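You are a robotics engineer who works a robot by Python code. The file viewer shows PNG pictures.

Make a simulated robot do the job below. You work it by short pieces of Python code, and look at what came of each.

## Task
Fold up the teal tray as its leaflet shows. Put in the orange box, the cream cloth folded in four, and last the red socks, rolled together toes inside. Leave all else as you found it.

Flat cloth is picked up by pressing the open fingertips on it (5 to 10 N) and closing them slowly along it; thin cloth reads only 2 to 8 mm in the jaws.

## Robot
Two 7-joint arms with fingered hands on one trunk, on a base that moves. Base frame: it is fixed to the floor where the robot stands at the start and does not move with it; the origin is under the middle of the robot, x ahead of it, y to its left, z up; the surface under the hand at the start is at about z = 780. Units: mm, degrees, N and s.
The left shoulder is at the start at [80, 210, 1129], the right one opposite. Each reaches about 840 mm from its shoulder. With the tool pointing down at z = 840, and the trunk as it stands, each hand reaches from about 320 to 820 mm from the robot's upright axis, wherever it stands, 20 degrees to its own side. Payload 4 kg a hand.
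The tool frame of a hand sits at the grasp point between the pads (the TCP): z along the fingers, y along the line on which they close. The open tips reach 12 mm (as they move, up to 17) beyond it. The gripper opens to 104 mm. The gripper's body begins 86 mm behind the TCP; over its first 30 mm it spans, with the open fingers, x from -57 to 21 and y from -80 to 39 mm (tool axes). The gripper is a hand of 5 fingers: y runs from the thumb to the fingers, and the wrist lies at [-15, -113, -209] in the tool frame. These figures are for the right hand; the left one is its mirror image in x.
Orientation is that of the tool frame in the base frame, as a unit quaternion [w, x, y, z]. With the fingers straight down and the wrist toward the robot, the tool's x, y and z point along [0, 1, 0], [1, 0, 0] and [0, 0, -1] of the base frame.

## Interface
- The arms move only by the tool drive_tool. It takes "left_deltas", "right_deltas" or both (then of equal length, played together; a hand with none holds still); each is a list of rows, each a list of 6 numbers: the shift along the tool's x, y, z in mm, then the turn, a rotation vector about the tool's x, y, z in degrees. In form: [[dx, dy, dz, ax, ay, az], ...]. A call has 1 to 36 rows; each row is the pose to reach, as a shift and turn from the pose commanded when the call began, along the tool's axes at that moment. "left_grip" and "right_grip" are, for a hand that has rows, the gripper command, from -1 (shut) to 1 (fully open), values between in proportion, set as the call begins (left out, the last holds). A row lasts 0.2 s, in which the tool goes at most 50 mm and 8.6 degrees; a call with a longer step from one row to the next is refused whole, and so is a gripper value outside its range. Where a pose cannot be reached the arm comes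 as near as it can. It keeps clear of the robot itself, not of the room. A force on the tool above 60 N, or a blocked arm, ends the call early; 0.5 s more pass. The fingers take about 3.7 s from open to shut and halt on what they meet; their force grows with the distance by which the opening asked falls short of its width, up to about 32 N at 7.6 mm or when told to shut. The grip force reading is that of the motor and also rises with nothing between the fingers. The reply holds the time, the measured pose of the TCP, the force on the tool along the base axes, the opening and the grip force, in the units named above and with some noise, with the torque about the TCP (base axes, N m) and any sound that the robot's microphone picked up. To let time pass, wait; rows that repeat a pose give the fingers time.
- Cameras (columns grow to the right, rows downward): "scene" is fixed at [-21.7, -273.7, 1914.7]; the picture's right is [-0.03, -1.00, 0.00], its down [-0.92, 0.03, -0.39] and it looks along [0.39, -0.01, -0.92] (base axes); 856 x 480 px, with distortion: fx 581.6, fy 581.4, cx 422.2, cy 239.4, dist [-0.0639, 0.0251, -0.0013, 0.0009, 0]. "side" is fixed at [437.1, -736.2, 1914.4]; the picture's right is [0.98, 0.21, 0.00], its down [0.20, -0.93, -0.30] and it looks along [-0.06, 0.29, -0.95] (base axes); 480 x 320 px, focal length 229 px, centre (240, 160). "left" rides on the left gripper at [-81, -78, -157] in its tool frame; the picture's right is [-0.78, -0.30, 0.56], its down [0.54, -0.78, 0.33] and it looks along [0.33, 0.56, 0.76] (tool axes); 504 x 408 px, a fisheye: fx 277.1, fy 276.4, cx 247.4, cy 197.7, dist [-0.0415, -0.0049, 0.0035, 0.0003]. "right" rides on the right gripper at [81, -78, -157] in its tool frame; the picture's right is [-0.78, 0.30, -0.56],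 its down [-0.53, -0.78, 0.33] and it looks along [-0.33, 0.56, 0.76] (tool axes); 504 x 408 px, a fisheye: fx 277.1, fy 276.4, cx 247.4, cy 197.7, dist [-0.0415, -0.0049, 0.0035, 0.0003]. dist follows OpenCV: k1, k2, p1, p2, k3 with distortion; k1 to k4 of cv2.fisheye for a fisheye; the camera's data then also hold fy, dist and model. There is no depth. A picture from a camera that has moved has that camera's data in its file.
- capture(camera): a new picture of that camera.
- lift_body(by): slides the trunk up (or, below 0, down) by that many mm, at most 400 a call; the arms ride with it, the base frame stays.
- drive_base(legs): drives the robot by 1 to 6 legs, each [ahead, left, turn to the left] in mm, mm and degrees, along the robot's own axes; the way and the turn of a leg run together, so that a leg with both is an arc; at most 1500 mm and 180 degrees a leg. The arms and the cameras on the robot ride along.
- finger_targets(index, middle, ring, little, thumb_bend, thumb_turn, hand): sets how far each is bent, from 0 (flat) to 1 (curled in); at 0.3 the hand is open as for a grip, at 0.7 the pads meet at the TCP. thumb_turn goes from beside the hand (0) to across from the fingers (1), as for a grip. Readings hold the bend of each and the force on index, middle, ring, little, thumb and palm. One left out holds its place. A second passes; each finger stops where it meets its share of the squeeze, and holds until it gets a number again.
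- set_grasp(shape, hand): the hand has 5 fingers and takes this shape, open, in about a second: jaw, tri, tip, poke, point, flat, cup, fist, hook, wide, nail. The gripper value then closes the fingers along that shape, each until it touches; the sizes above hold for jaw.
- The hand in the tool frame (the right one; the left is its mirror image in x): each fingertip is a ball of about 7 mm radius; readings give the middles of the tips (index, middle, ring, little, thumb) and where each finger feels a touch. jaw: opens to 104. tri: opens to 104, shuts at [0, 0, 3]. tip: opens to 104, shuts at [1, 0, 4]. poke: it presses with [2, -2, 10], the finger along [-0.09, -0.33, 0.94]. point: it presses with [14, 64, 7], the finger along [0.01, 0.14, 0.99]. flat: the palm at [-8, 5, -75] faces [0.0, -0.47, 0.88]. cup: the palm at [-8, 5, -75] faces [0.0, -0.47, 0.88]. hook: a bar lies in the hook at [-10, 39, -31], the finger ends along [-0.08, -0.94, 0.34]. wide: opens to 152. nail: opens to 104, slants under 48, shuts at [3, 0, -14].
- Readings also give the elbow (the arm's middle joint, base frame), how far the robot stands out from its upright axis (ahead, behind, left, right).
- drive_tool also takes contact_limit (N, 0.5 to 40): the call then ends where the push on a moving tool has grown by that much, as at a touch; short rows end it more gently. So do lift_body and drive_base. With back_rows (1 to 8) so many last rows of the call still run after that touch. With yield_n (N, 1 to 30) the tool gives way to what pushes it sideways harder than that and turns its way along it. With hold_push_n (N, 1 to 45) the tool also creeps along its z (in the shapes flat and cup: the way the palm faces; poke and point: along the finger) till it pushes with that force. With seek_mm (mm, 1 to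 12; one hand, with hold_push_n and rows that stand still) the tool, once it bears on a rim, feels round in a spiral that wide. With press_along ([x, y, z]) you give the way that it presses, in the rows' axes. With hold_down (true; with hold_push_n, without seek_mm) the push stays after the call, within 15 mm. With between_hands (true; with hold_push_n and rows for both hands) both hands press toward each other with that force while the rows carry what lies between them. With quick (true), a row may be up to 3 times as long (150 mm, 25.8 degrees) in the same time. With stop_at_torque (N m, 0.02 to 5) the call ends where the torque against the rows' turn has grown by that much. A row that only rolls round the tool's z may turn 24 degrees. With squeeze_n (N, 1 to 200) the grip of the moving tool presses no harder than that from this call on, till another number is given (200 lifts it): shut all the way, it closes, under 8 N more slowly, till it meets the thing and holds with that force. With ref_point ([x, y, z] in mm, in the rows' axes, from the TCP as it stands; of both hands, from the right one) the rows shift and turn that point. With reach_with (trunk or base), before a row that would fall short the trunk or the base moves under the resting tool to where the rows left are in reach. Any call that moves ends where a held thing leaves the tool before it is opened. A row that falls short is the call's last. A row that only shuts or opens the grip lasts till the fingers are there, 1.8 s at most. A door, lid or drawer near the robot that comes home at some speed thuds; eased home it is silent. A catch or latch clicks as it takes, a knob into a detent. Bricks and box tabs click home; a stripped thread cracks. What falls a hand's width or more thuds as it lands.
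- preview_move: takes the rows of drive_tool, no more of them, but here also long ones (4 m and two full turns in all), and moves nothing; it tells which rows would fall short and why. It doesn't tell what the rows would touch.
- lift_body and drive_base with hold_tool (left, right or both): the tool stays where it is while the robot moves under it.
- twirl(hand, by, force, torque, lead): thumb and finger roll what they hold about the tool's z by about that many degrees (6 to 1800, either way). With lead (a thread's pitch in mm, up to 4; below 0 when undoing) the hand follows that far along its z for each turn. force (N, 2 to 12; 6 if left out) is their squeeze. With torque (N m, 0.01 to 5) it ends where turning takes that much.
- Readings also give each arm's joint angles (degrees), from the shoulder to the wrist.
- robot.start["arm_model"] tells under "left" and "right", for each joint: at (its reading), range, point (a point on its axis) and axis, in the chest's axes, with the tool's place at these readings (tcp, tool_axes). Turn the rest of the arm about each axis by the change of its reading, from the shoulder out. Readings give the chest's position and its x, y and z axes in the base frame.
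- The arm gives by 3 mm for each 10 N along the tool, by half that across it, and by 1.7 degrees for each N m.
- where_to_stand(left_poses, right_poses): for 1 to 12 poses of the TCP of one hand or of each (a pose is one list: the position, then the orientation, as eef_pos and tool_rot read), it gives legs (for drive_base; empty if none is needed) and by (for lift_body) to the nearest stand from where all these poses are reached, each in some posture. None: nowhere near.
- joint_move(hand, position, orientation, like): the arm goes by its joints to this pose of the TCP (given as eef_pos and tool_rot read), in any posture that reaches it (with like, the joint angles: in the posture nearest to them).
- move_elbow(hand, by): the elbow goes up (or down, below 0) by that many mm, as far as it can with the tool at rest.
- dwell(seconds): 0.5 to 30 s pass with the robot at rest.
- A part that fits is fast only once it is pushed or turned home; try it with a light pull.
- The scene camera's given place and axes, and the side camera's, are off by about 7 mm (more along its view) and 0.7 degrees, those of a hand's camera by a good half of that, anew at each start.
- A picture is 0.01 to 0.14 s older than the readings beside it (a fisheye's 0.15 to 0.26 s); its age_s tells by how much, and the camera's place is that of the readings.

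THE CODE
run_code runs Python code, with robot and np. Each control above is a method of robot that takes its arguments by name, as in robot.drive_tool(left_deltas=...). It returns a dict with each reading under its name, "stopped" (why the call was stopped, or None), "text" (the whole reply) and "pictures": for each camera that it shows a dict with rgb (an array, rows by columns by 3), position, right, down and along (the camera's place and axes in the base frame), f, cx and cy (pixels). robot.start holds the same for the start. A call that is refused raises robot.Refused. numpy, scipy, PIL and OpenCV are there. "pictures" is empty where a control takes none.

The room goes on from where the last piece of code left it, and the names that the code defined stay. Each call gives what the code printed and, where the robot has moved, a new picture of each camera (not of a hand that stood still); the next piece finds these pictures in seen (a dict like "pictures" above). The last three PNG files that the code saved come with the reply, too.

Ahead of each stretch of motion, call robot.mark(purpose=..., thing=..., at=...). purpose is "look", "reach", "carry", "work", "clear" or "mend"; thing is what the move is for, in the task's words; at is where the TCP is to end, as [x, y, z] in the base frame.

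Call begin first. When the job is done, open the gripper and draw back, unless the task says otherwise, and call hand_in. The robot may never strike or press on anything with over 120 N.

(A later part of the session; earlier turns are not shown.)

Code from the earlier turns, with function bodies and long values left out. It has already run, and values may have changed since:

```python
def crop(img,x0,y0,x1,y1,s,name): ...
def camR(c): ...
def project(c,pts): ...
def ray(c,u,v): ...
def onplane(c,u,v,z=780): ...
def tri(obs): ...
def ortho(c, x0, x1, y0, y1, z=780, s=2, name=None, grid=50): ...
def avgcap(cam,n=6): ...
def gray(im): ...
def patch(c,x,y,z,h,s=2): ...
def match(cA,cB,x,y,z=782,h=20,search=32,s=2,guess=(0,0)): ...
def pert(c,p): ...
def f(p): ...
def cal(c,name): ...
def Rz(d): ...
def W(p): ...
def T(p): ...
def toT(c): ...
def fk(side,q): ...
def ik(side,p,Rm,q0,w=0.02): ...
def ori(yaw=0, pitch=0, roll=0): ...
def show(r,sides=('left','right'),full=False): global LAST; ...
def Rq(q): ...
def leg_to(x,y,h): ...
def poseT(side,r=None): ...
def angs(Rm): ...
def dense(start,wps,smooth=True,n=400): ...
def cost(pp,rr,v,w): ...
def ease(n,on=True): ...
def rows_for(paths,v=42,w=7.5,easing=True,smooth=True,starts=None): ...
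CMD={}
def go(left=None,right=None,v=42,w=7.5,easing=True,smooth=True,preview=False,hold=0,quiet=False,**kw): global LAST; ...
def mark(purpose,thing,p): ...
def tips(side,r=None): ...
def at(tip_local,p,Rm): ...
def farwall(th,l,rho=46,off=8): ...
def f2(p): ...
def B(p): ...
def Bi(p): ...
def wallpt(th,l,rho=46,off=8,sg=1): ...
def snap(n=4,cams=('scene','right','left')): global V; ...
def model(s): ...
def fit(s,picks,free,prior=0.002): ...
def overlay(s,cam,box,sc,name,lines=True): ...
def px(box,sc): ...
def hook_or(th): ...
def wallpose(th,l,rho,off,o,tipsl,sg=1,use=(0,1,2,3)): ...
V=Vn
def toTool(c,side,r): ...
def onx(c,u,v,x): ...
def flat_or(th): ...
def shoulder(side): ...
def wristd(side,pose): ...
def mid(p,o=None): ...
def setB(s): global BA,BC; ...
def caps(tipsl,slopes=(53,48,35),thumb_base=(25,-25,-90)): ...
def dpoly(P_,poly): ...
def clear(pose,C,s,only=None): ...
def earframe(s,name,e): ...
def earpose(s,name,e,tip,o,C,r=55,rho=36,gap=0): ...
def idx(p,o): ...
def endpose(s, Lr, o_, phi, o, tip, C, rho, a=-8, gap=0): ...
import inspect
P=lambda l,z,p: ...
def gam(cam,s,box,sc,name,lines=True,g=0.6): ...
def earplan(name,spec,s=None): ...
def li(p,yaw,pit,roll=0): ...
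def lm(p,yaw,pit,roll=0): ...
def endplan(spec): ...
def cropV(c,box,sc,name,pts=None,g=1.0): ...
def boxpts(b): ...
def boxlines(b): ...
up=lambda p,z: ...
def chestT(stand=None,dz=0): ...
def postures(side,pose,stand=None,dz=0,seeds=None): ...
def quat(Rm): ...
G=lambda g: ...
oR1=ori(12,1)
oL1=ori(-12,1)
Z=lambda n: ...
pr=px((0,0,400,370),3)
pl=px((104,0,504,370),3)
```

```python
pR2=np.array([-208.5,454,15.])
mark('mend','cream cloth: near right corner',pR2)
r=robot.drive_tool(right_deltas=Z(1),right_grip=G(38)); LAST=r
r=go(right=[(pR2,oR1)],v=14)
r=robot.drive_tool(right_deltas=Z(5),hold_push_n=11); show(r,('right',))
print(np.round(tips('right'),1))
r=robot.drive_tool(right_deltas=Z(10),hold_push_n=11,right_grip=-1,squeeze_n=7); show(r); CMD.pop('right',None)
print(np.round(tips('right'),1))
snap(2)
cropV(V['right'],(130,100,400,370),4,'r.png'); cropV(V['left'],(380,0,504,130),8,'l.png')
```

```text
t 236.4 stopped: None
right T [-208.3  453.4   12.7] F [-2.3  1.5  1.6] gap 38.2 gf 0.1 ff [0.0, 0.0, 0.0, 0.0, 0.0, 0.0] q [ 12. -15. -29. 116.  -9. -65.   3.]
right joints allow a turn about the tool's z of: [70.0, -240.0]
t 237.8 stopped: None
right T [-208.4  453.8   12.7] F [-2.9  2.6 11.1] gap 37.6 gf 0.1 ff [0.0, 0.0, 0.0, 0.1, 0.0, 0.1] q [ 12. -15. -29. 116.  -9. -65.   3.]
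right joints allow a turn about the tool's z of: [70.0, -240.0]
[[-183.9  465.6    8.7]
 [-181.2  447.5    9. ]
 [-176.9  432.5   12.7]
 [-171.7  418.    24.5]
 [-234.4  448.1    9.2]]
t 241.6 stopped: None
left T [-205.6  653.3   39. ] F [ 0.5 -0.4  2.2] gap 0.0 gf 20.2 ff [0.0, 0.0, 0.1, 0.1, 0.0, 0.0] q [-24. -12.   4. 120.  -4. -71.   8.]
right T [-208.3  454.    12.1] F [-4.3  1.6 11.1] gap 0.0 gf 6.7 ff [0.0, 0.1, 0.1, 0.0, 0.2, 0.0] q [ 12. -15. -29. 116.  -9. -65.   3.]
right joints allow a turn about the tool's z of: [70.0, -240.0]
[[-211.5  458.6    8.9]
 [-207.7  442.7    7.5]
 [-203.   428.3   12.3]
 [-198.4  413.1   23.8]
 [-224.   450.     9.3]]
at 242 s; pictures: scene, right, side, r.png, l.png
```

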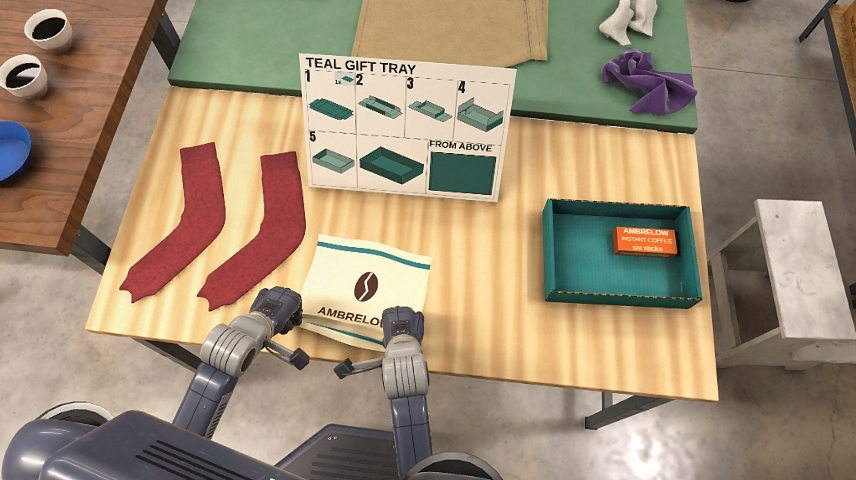

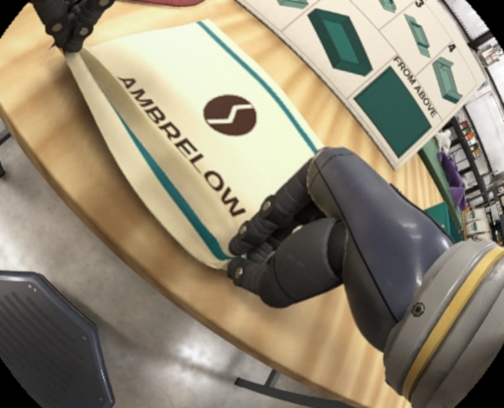

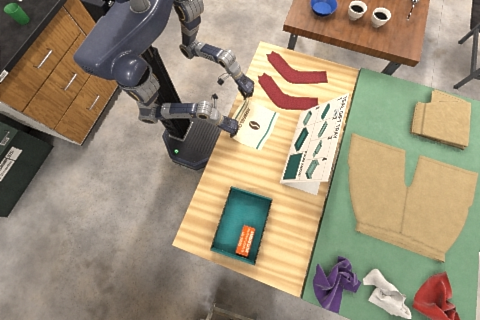

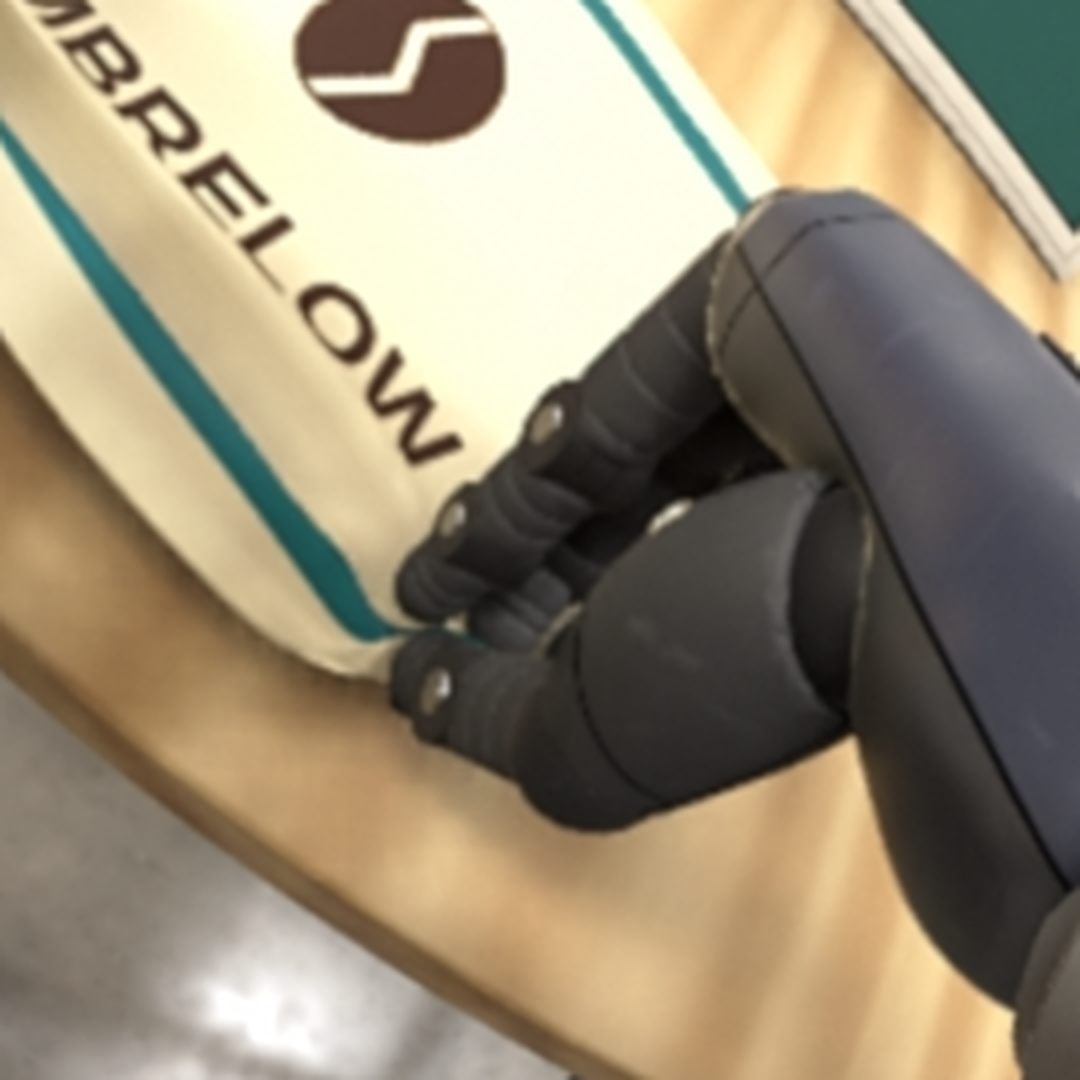

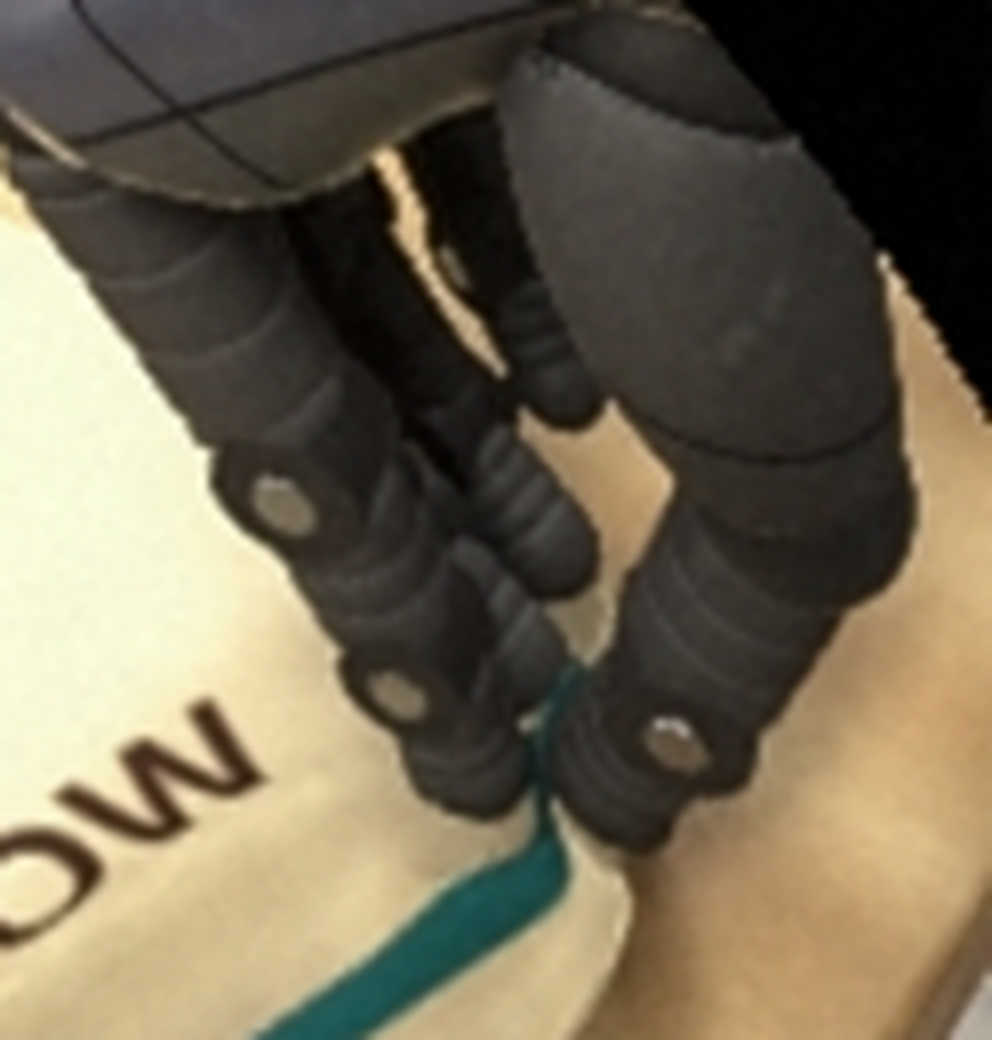

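```python
mark('carry','cream cloth: first fold',[-15,440,16])
r=robot.drive_tool(right_deltas=[[0,0,-1.5,0,0,0],[0,0,-2.5,0,0,0],[0,0,-3,0,0,0]],right_grip=-1,squeeze_n=18); show(r,('right',))
r=go(left=[(np.array([-190,650,70.]),oL1)],right=[(np.array([-205,451,40.]),oR1),(np.array([-198,449,70.]),oR1)],v=14,hold=1)
snap(2)
cropV(V['right'],(0,0,400,370),3,'r.png'); cropV(V['left'],(104,0,504,370),3,'l.png'); ortho(V['scene'],-290,60,360,740,2,3,'s.png',50)
```

```text
t 242.6 stopped: None
right T [-208.1  453.6   12.3] F [-1.3  1.6  2.9] gap 0.0 gf 18.1 ff [0.1, 0.1, 0.0, 0.0, 0.1, 0.0] q [ 12. -15. -29. 116.  -9. -65.   3.]
right joints allow a turn about the tool's z of: [70.0, -240.0]
t 244.4 stopped: None
left T [-190.2  651.2   67.3] F [-0.5  1.2  0.8] gap 0.0 gf 20.2 ff [0.0, 0.0, 0.0, 0.0, 0.0, 0.1] q [-23.  -5.   5. 122.  -3. -79.   6.]
right T [-198.2  449.    68.3] F [-1.5  0.2 -0.7] gap 0.0 gf 18.6 ff [0.0, 0.0, 0.0, 0.1, 0.0, 0.1] q [ 12.  -7. -30. 123.  -6. -79.   4.]
left joints allow a turn about the tool's z of: [80.0, -70.0]
right joints allow a turn about the tool's z of: [60.0, -240.0]
at 244 s; pictures: scene, right, left, side, r.png, l.png, s.png
```

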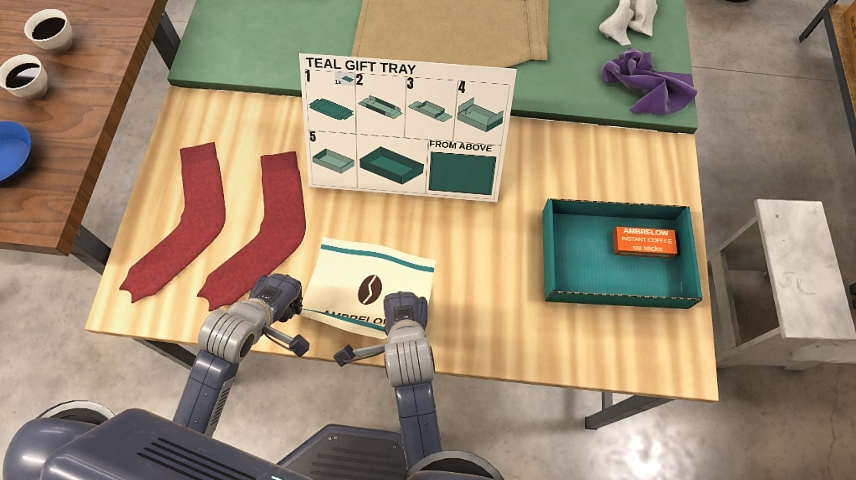

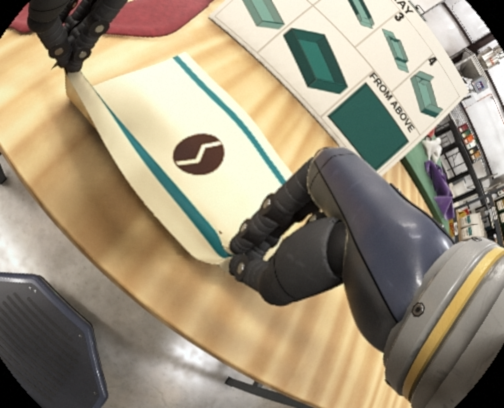

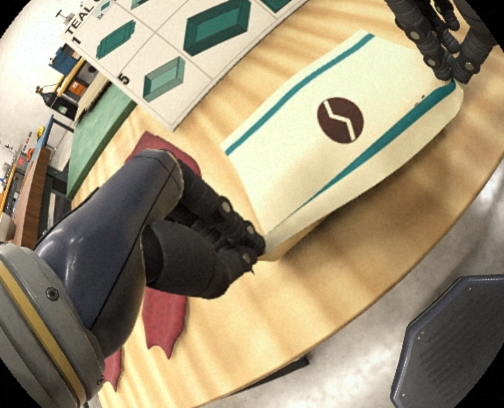

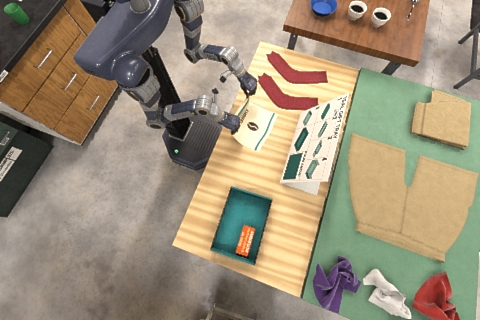

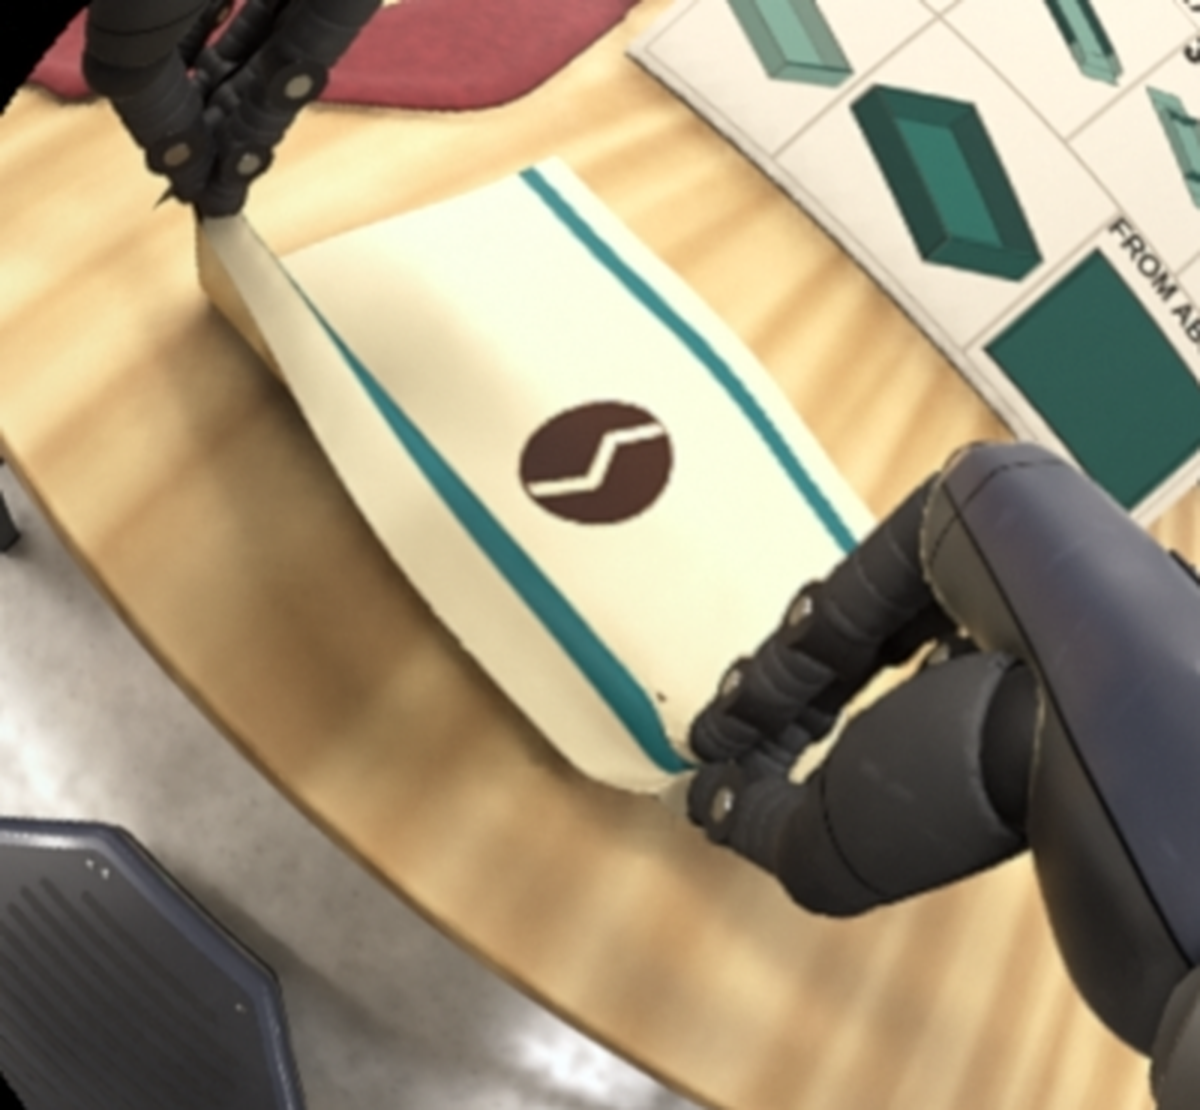

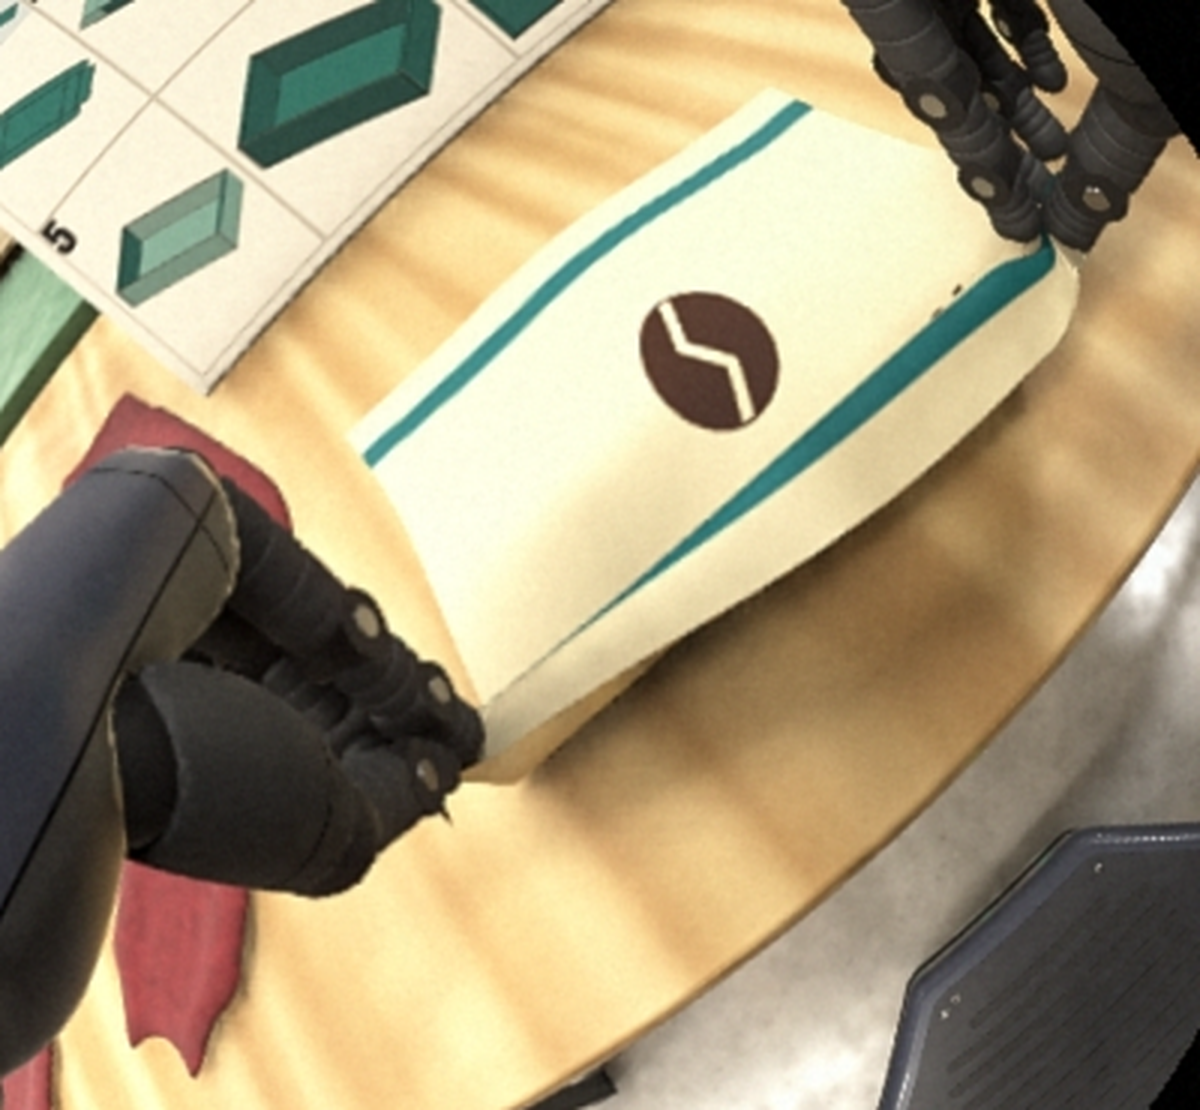

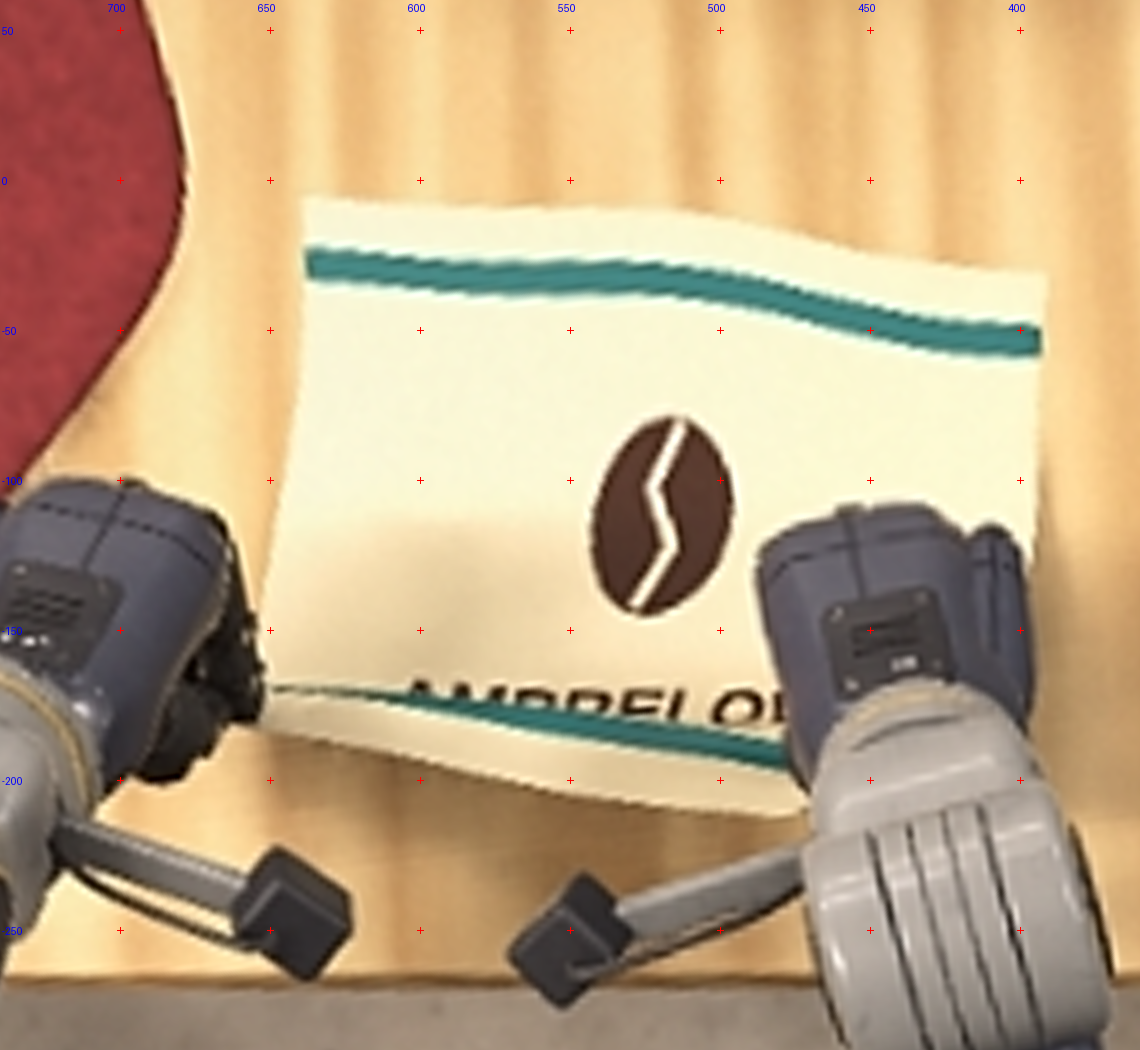

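```python
pR=[(np.array([-163,432,86.]),ori(9,-4)),(np.array([-110,420,72.]),ori(7,-12)),(np.array([-68,415,38.]),ori(6,-18))]
pL=[(np.array([-140,634,88.]),ori(-15,-4)),(np.array([-84,625,74.]),ori(-17,-12)),(np.array([-41,620,39.]),ori(-18,-18))]
r=go(left=pL,right=pR,v=20,preview=True)
if 'every row' in r['text']:
    r=go(left=pL,right=pR,v=20,hold=1)
    snap(2)
    cropV(V['right'],(0,0,400,370),3,'r.png'); cropV(V['left'],(104,0,504,370),3,'l.png'); ortho(V['scene'],-290,60,360,740,2,3,'s.png',50)
```

```text
11 rows; every row is in reach
left fingertips at the last pose, as now bent (base frame): [[452.0, -98.0, 811.0], [458.0, -80.0, 814.0], [466.0, -66.0, 815.0], [478.0, -56.0, 826.0], [453.0, -90.0, 815.0]]
right fingertips at the last pose, as now bent (base frame): [[397.0, -287.0, 812.0], [396.0, -301.0, 812.0], [398.0, -319.0, 815.0], [403.0, -334.0, 826.0], [385.0, -293.0, 817.0]]
t 247.1 stopped: None
left T [-41.  621.2  35.2] F [-3.8 -1.8  3.3] gap 0.0 gf 20.4 ff [0.0, 0.0, 0.0, 0.1, 0.0, 0.1] q [-18.  35.   6.  72.  -2. -88.  -5.]
right T [-67.6 415.2  35.5] F [ 0.3  0.7 -0.7] gap 0.0 gf 18.3 ff [0.0, 0.0, 0.0, 0.0, 0.0, 0.0] q [  9.  30. -25.  82.  10. -91.  11.]
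left joints allow a turn about the tool's z of: [80.0, -100.0]
right joints allow a turn about the tool's z of: [120.0, -110.0]
at 247 s; pictures: scene, right, left, side, r.png, l.png, s.png
```

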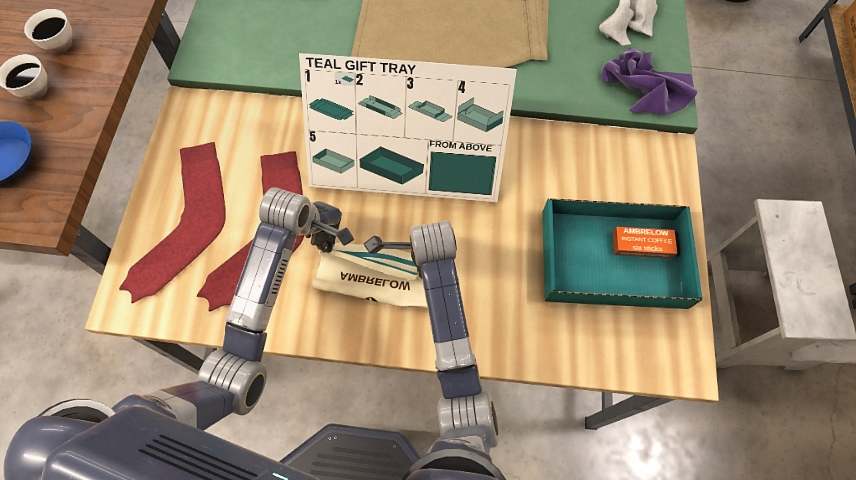

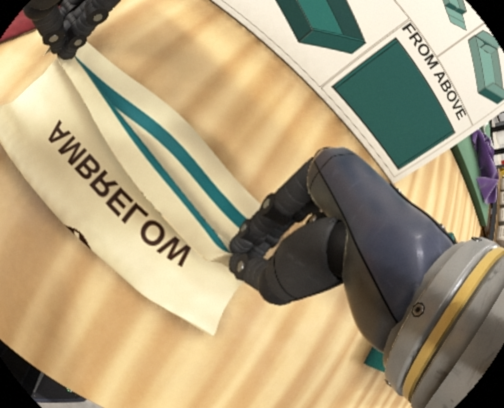

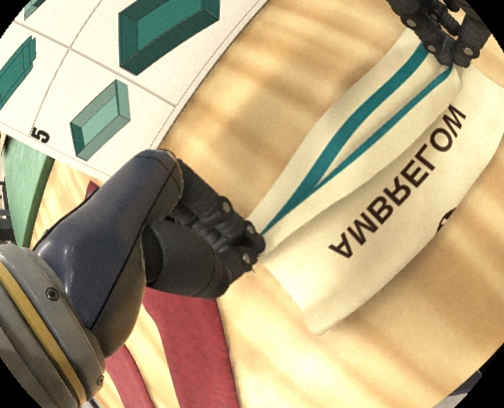

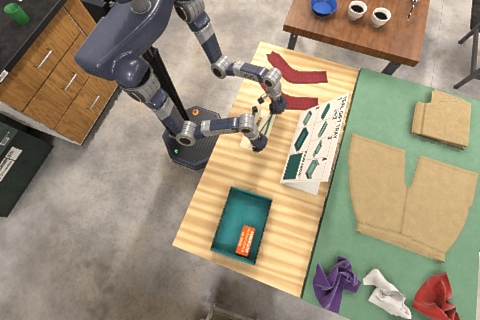

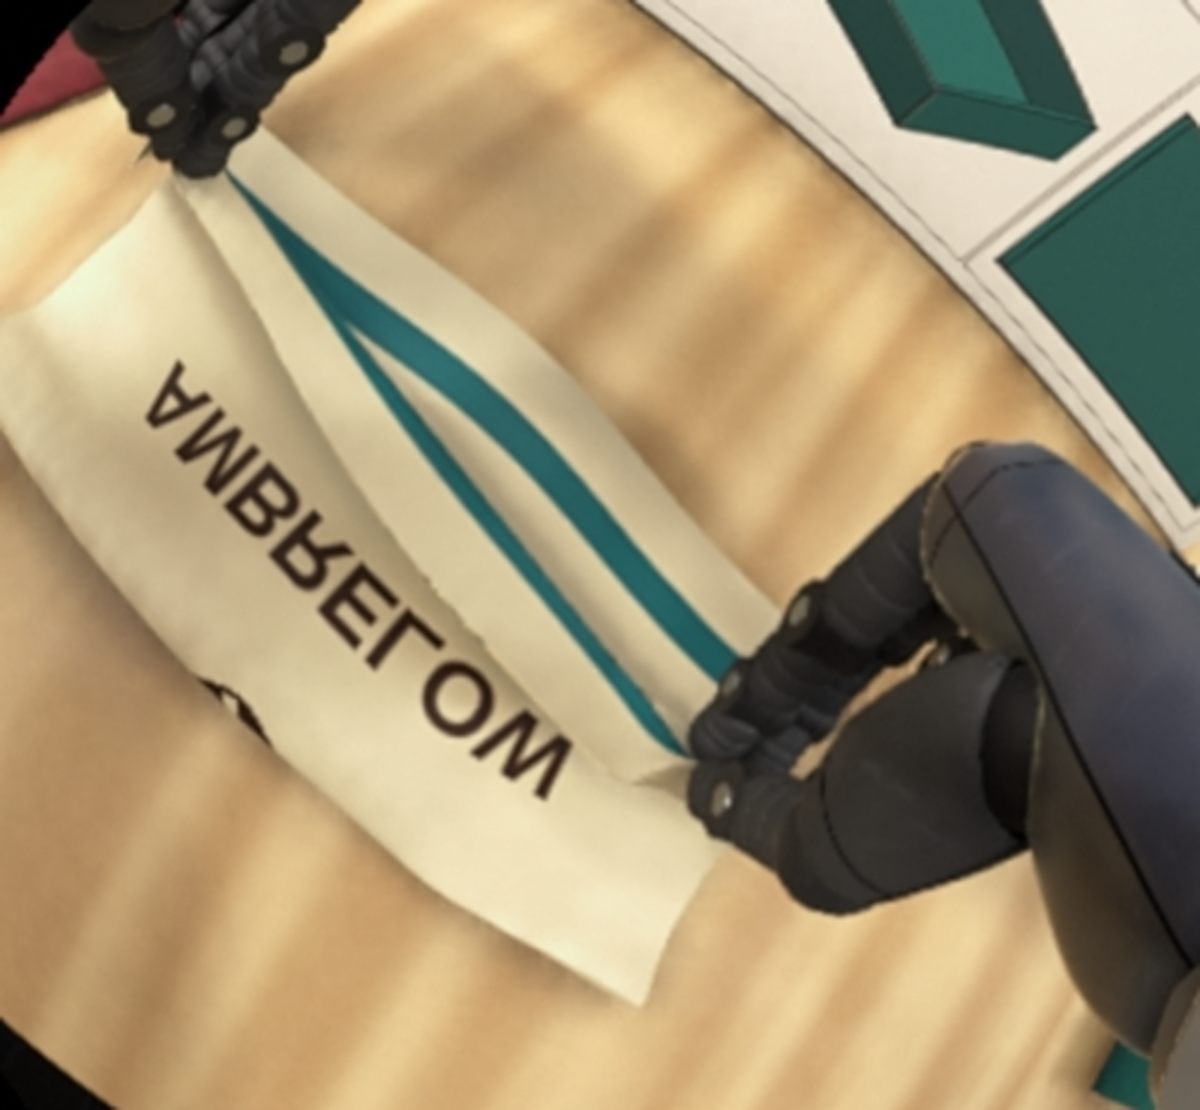

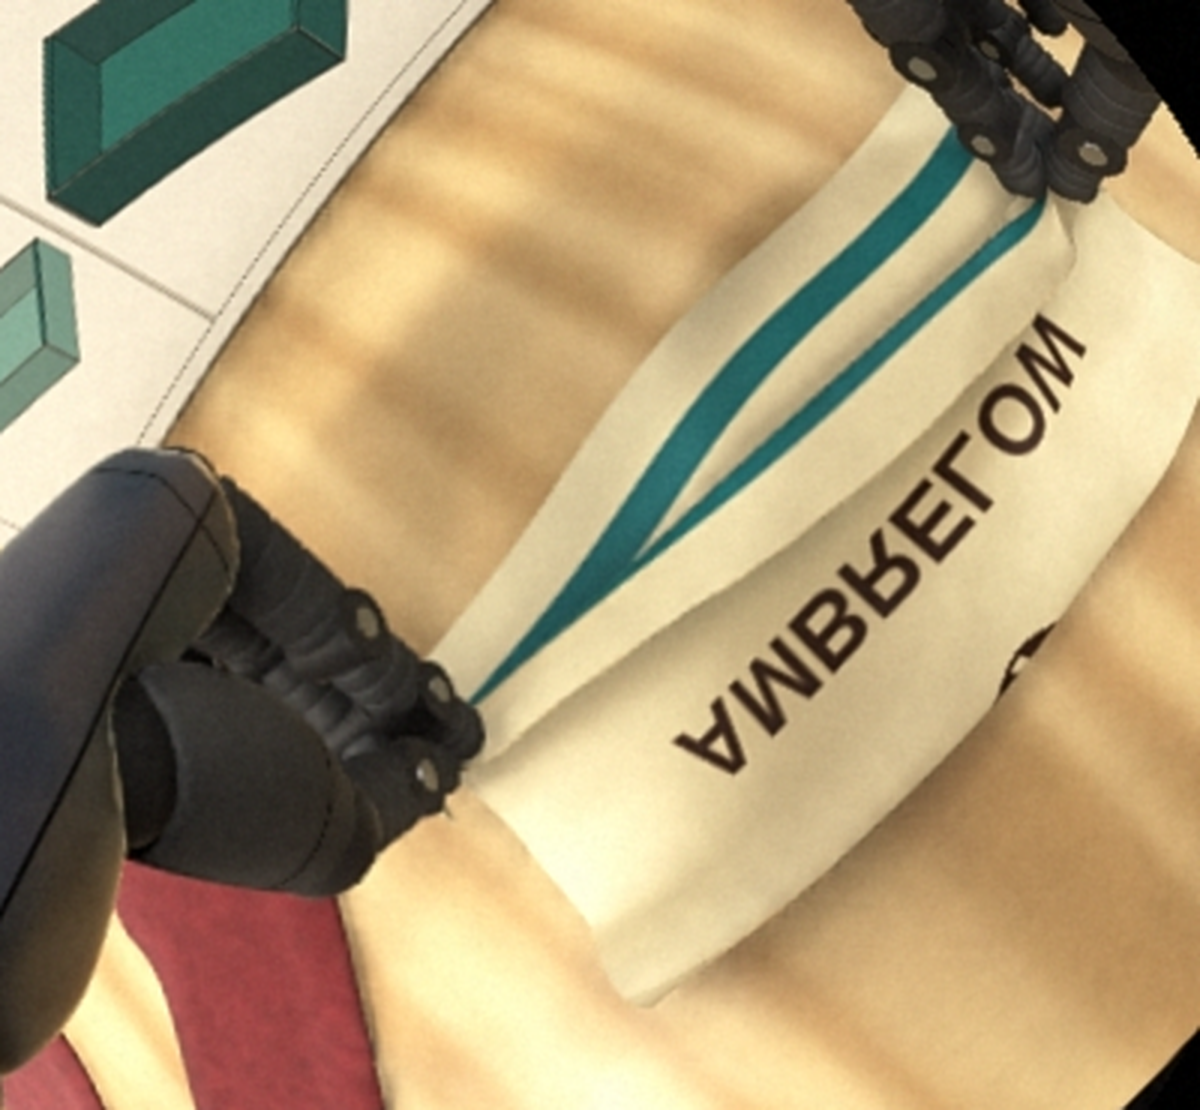

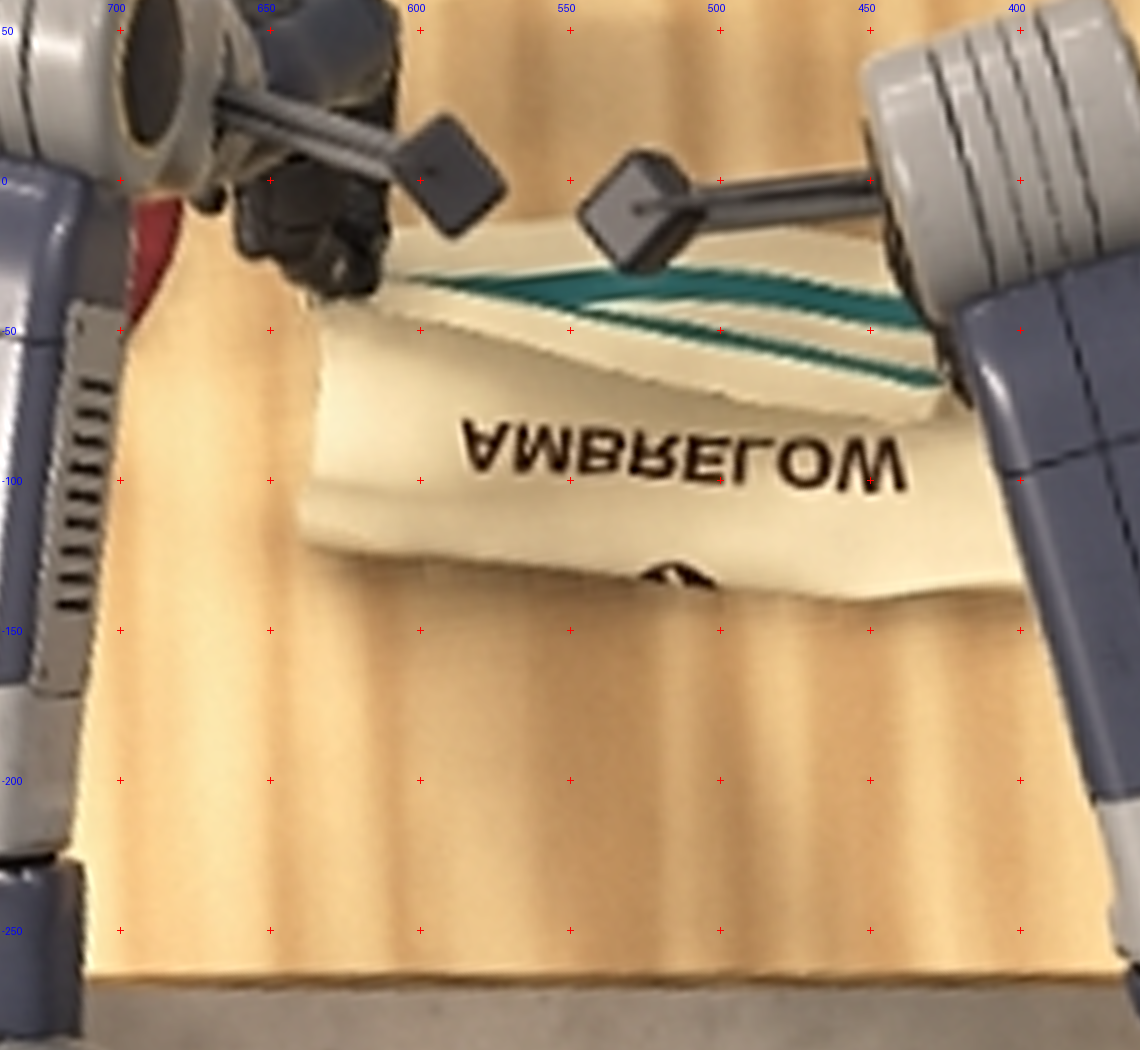

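```python
eR=(np.array([-40,415,20.]),ori(7,-20)); eL=(np.array([-20,620,21.]),ori(-16,-20))
r=go(left=[eL],right=[eR],v=10)
print(np.round(tips('right'),1)); print(np.round(tips('left'),1))
snap(2); cropV(V['right'],(0,0,400,370),3,'r0.png')
mark('clear','cream cloth',eR[0]+[10,0,50])
r=robot.drive_tool(left_deltas=Z(3),right_deltas=Z(3),left_grip=G(38),right_grip=G(38)); LAST=r
r=go(left=[(eL[0]+[14,0,50],ori(-16,-12))],right=[(eR[0]+[14,0,50],ori(7,-12))],v=14,hold=1)
snap(2)
cropV(V['right'],(0,0,400,370),3,'r.png'); cropV(V['left'],(104,0,504,370),3,'l.png'); ortho(V['scene'],-290,60,360,740,2,3,'s.png',50)
```

```text
t 248.7 stopped: None
left T [-19.9 620.7  17.3] F [-0.8 -2.1  5.5] gap 0.0 gf 20.3 ff [0.1, 0.0, 0.1, 0.0, 0.0, 0.0] q [-17.  40.   6.  62.  -3. -84.  -4.]
right T [-40.  415.1  16.8] F [-2.6  0.2  1.9] gap 0.0 gf 17.8 ff [0.0, 0.0, 0.0, 0.0, 0.1, 0.0] q [  7.  35. -25.  71.  11. -87.  10.]
left joints allow a turn about the tool's z of: [70.0, -80.0]
right joints allow a turn about the tool's z of: [100.0, -80.0]
[[-42.4 419.9  14.5]
 [-41.1 405.8  13.5]
 [-36.6 389.1  17. ]
 [-29.3 374.1  27.3]
 [-52.1 414.1  19.2]]
[[-22.2 614.2  13.6]
 [-19.9 633.6  16.2]
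 [-13.6 648.6  16.7]
 [ -3.4 659.9  28.1]
 [-22.8 622.1  16.8]]
t 252.5 stopped: None
left T [ -6.1 621.   67.2] F [-2.  -2.   0.6] gap 38.5 gf 0.1 ff [0.0, 0.1, 0.0, 0.1, 0.0, 0.1] q [-17.  39.   6.  71.  -2. -86.  -5.]
right T [-25.8 415.5  66.5] F [-1.8  0.1  0.9] gap 38.1 gf 0.0 ff [0.0, 0.0, 0.0, 0.0, 0.0, 0.0] q [  9.  36. -26.  80.  11. -88.  11.]
left joints allow a turn about the tool's z of: [80.0, -100.0]
right joints allow a turn about the tool's z of: [110.0, -100.0]
at 253 s; pictures: scene, right, left, side, r.png, l.png, s.png
```

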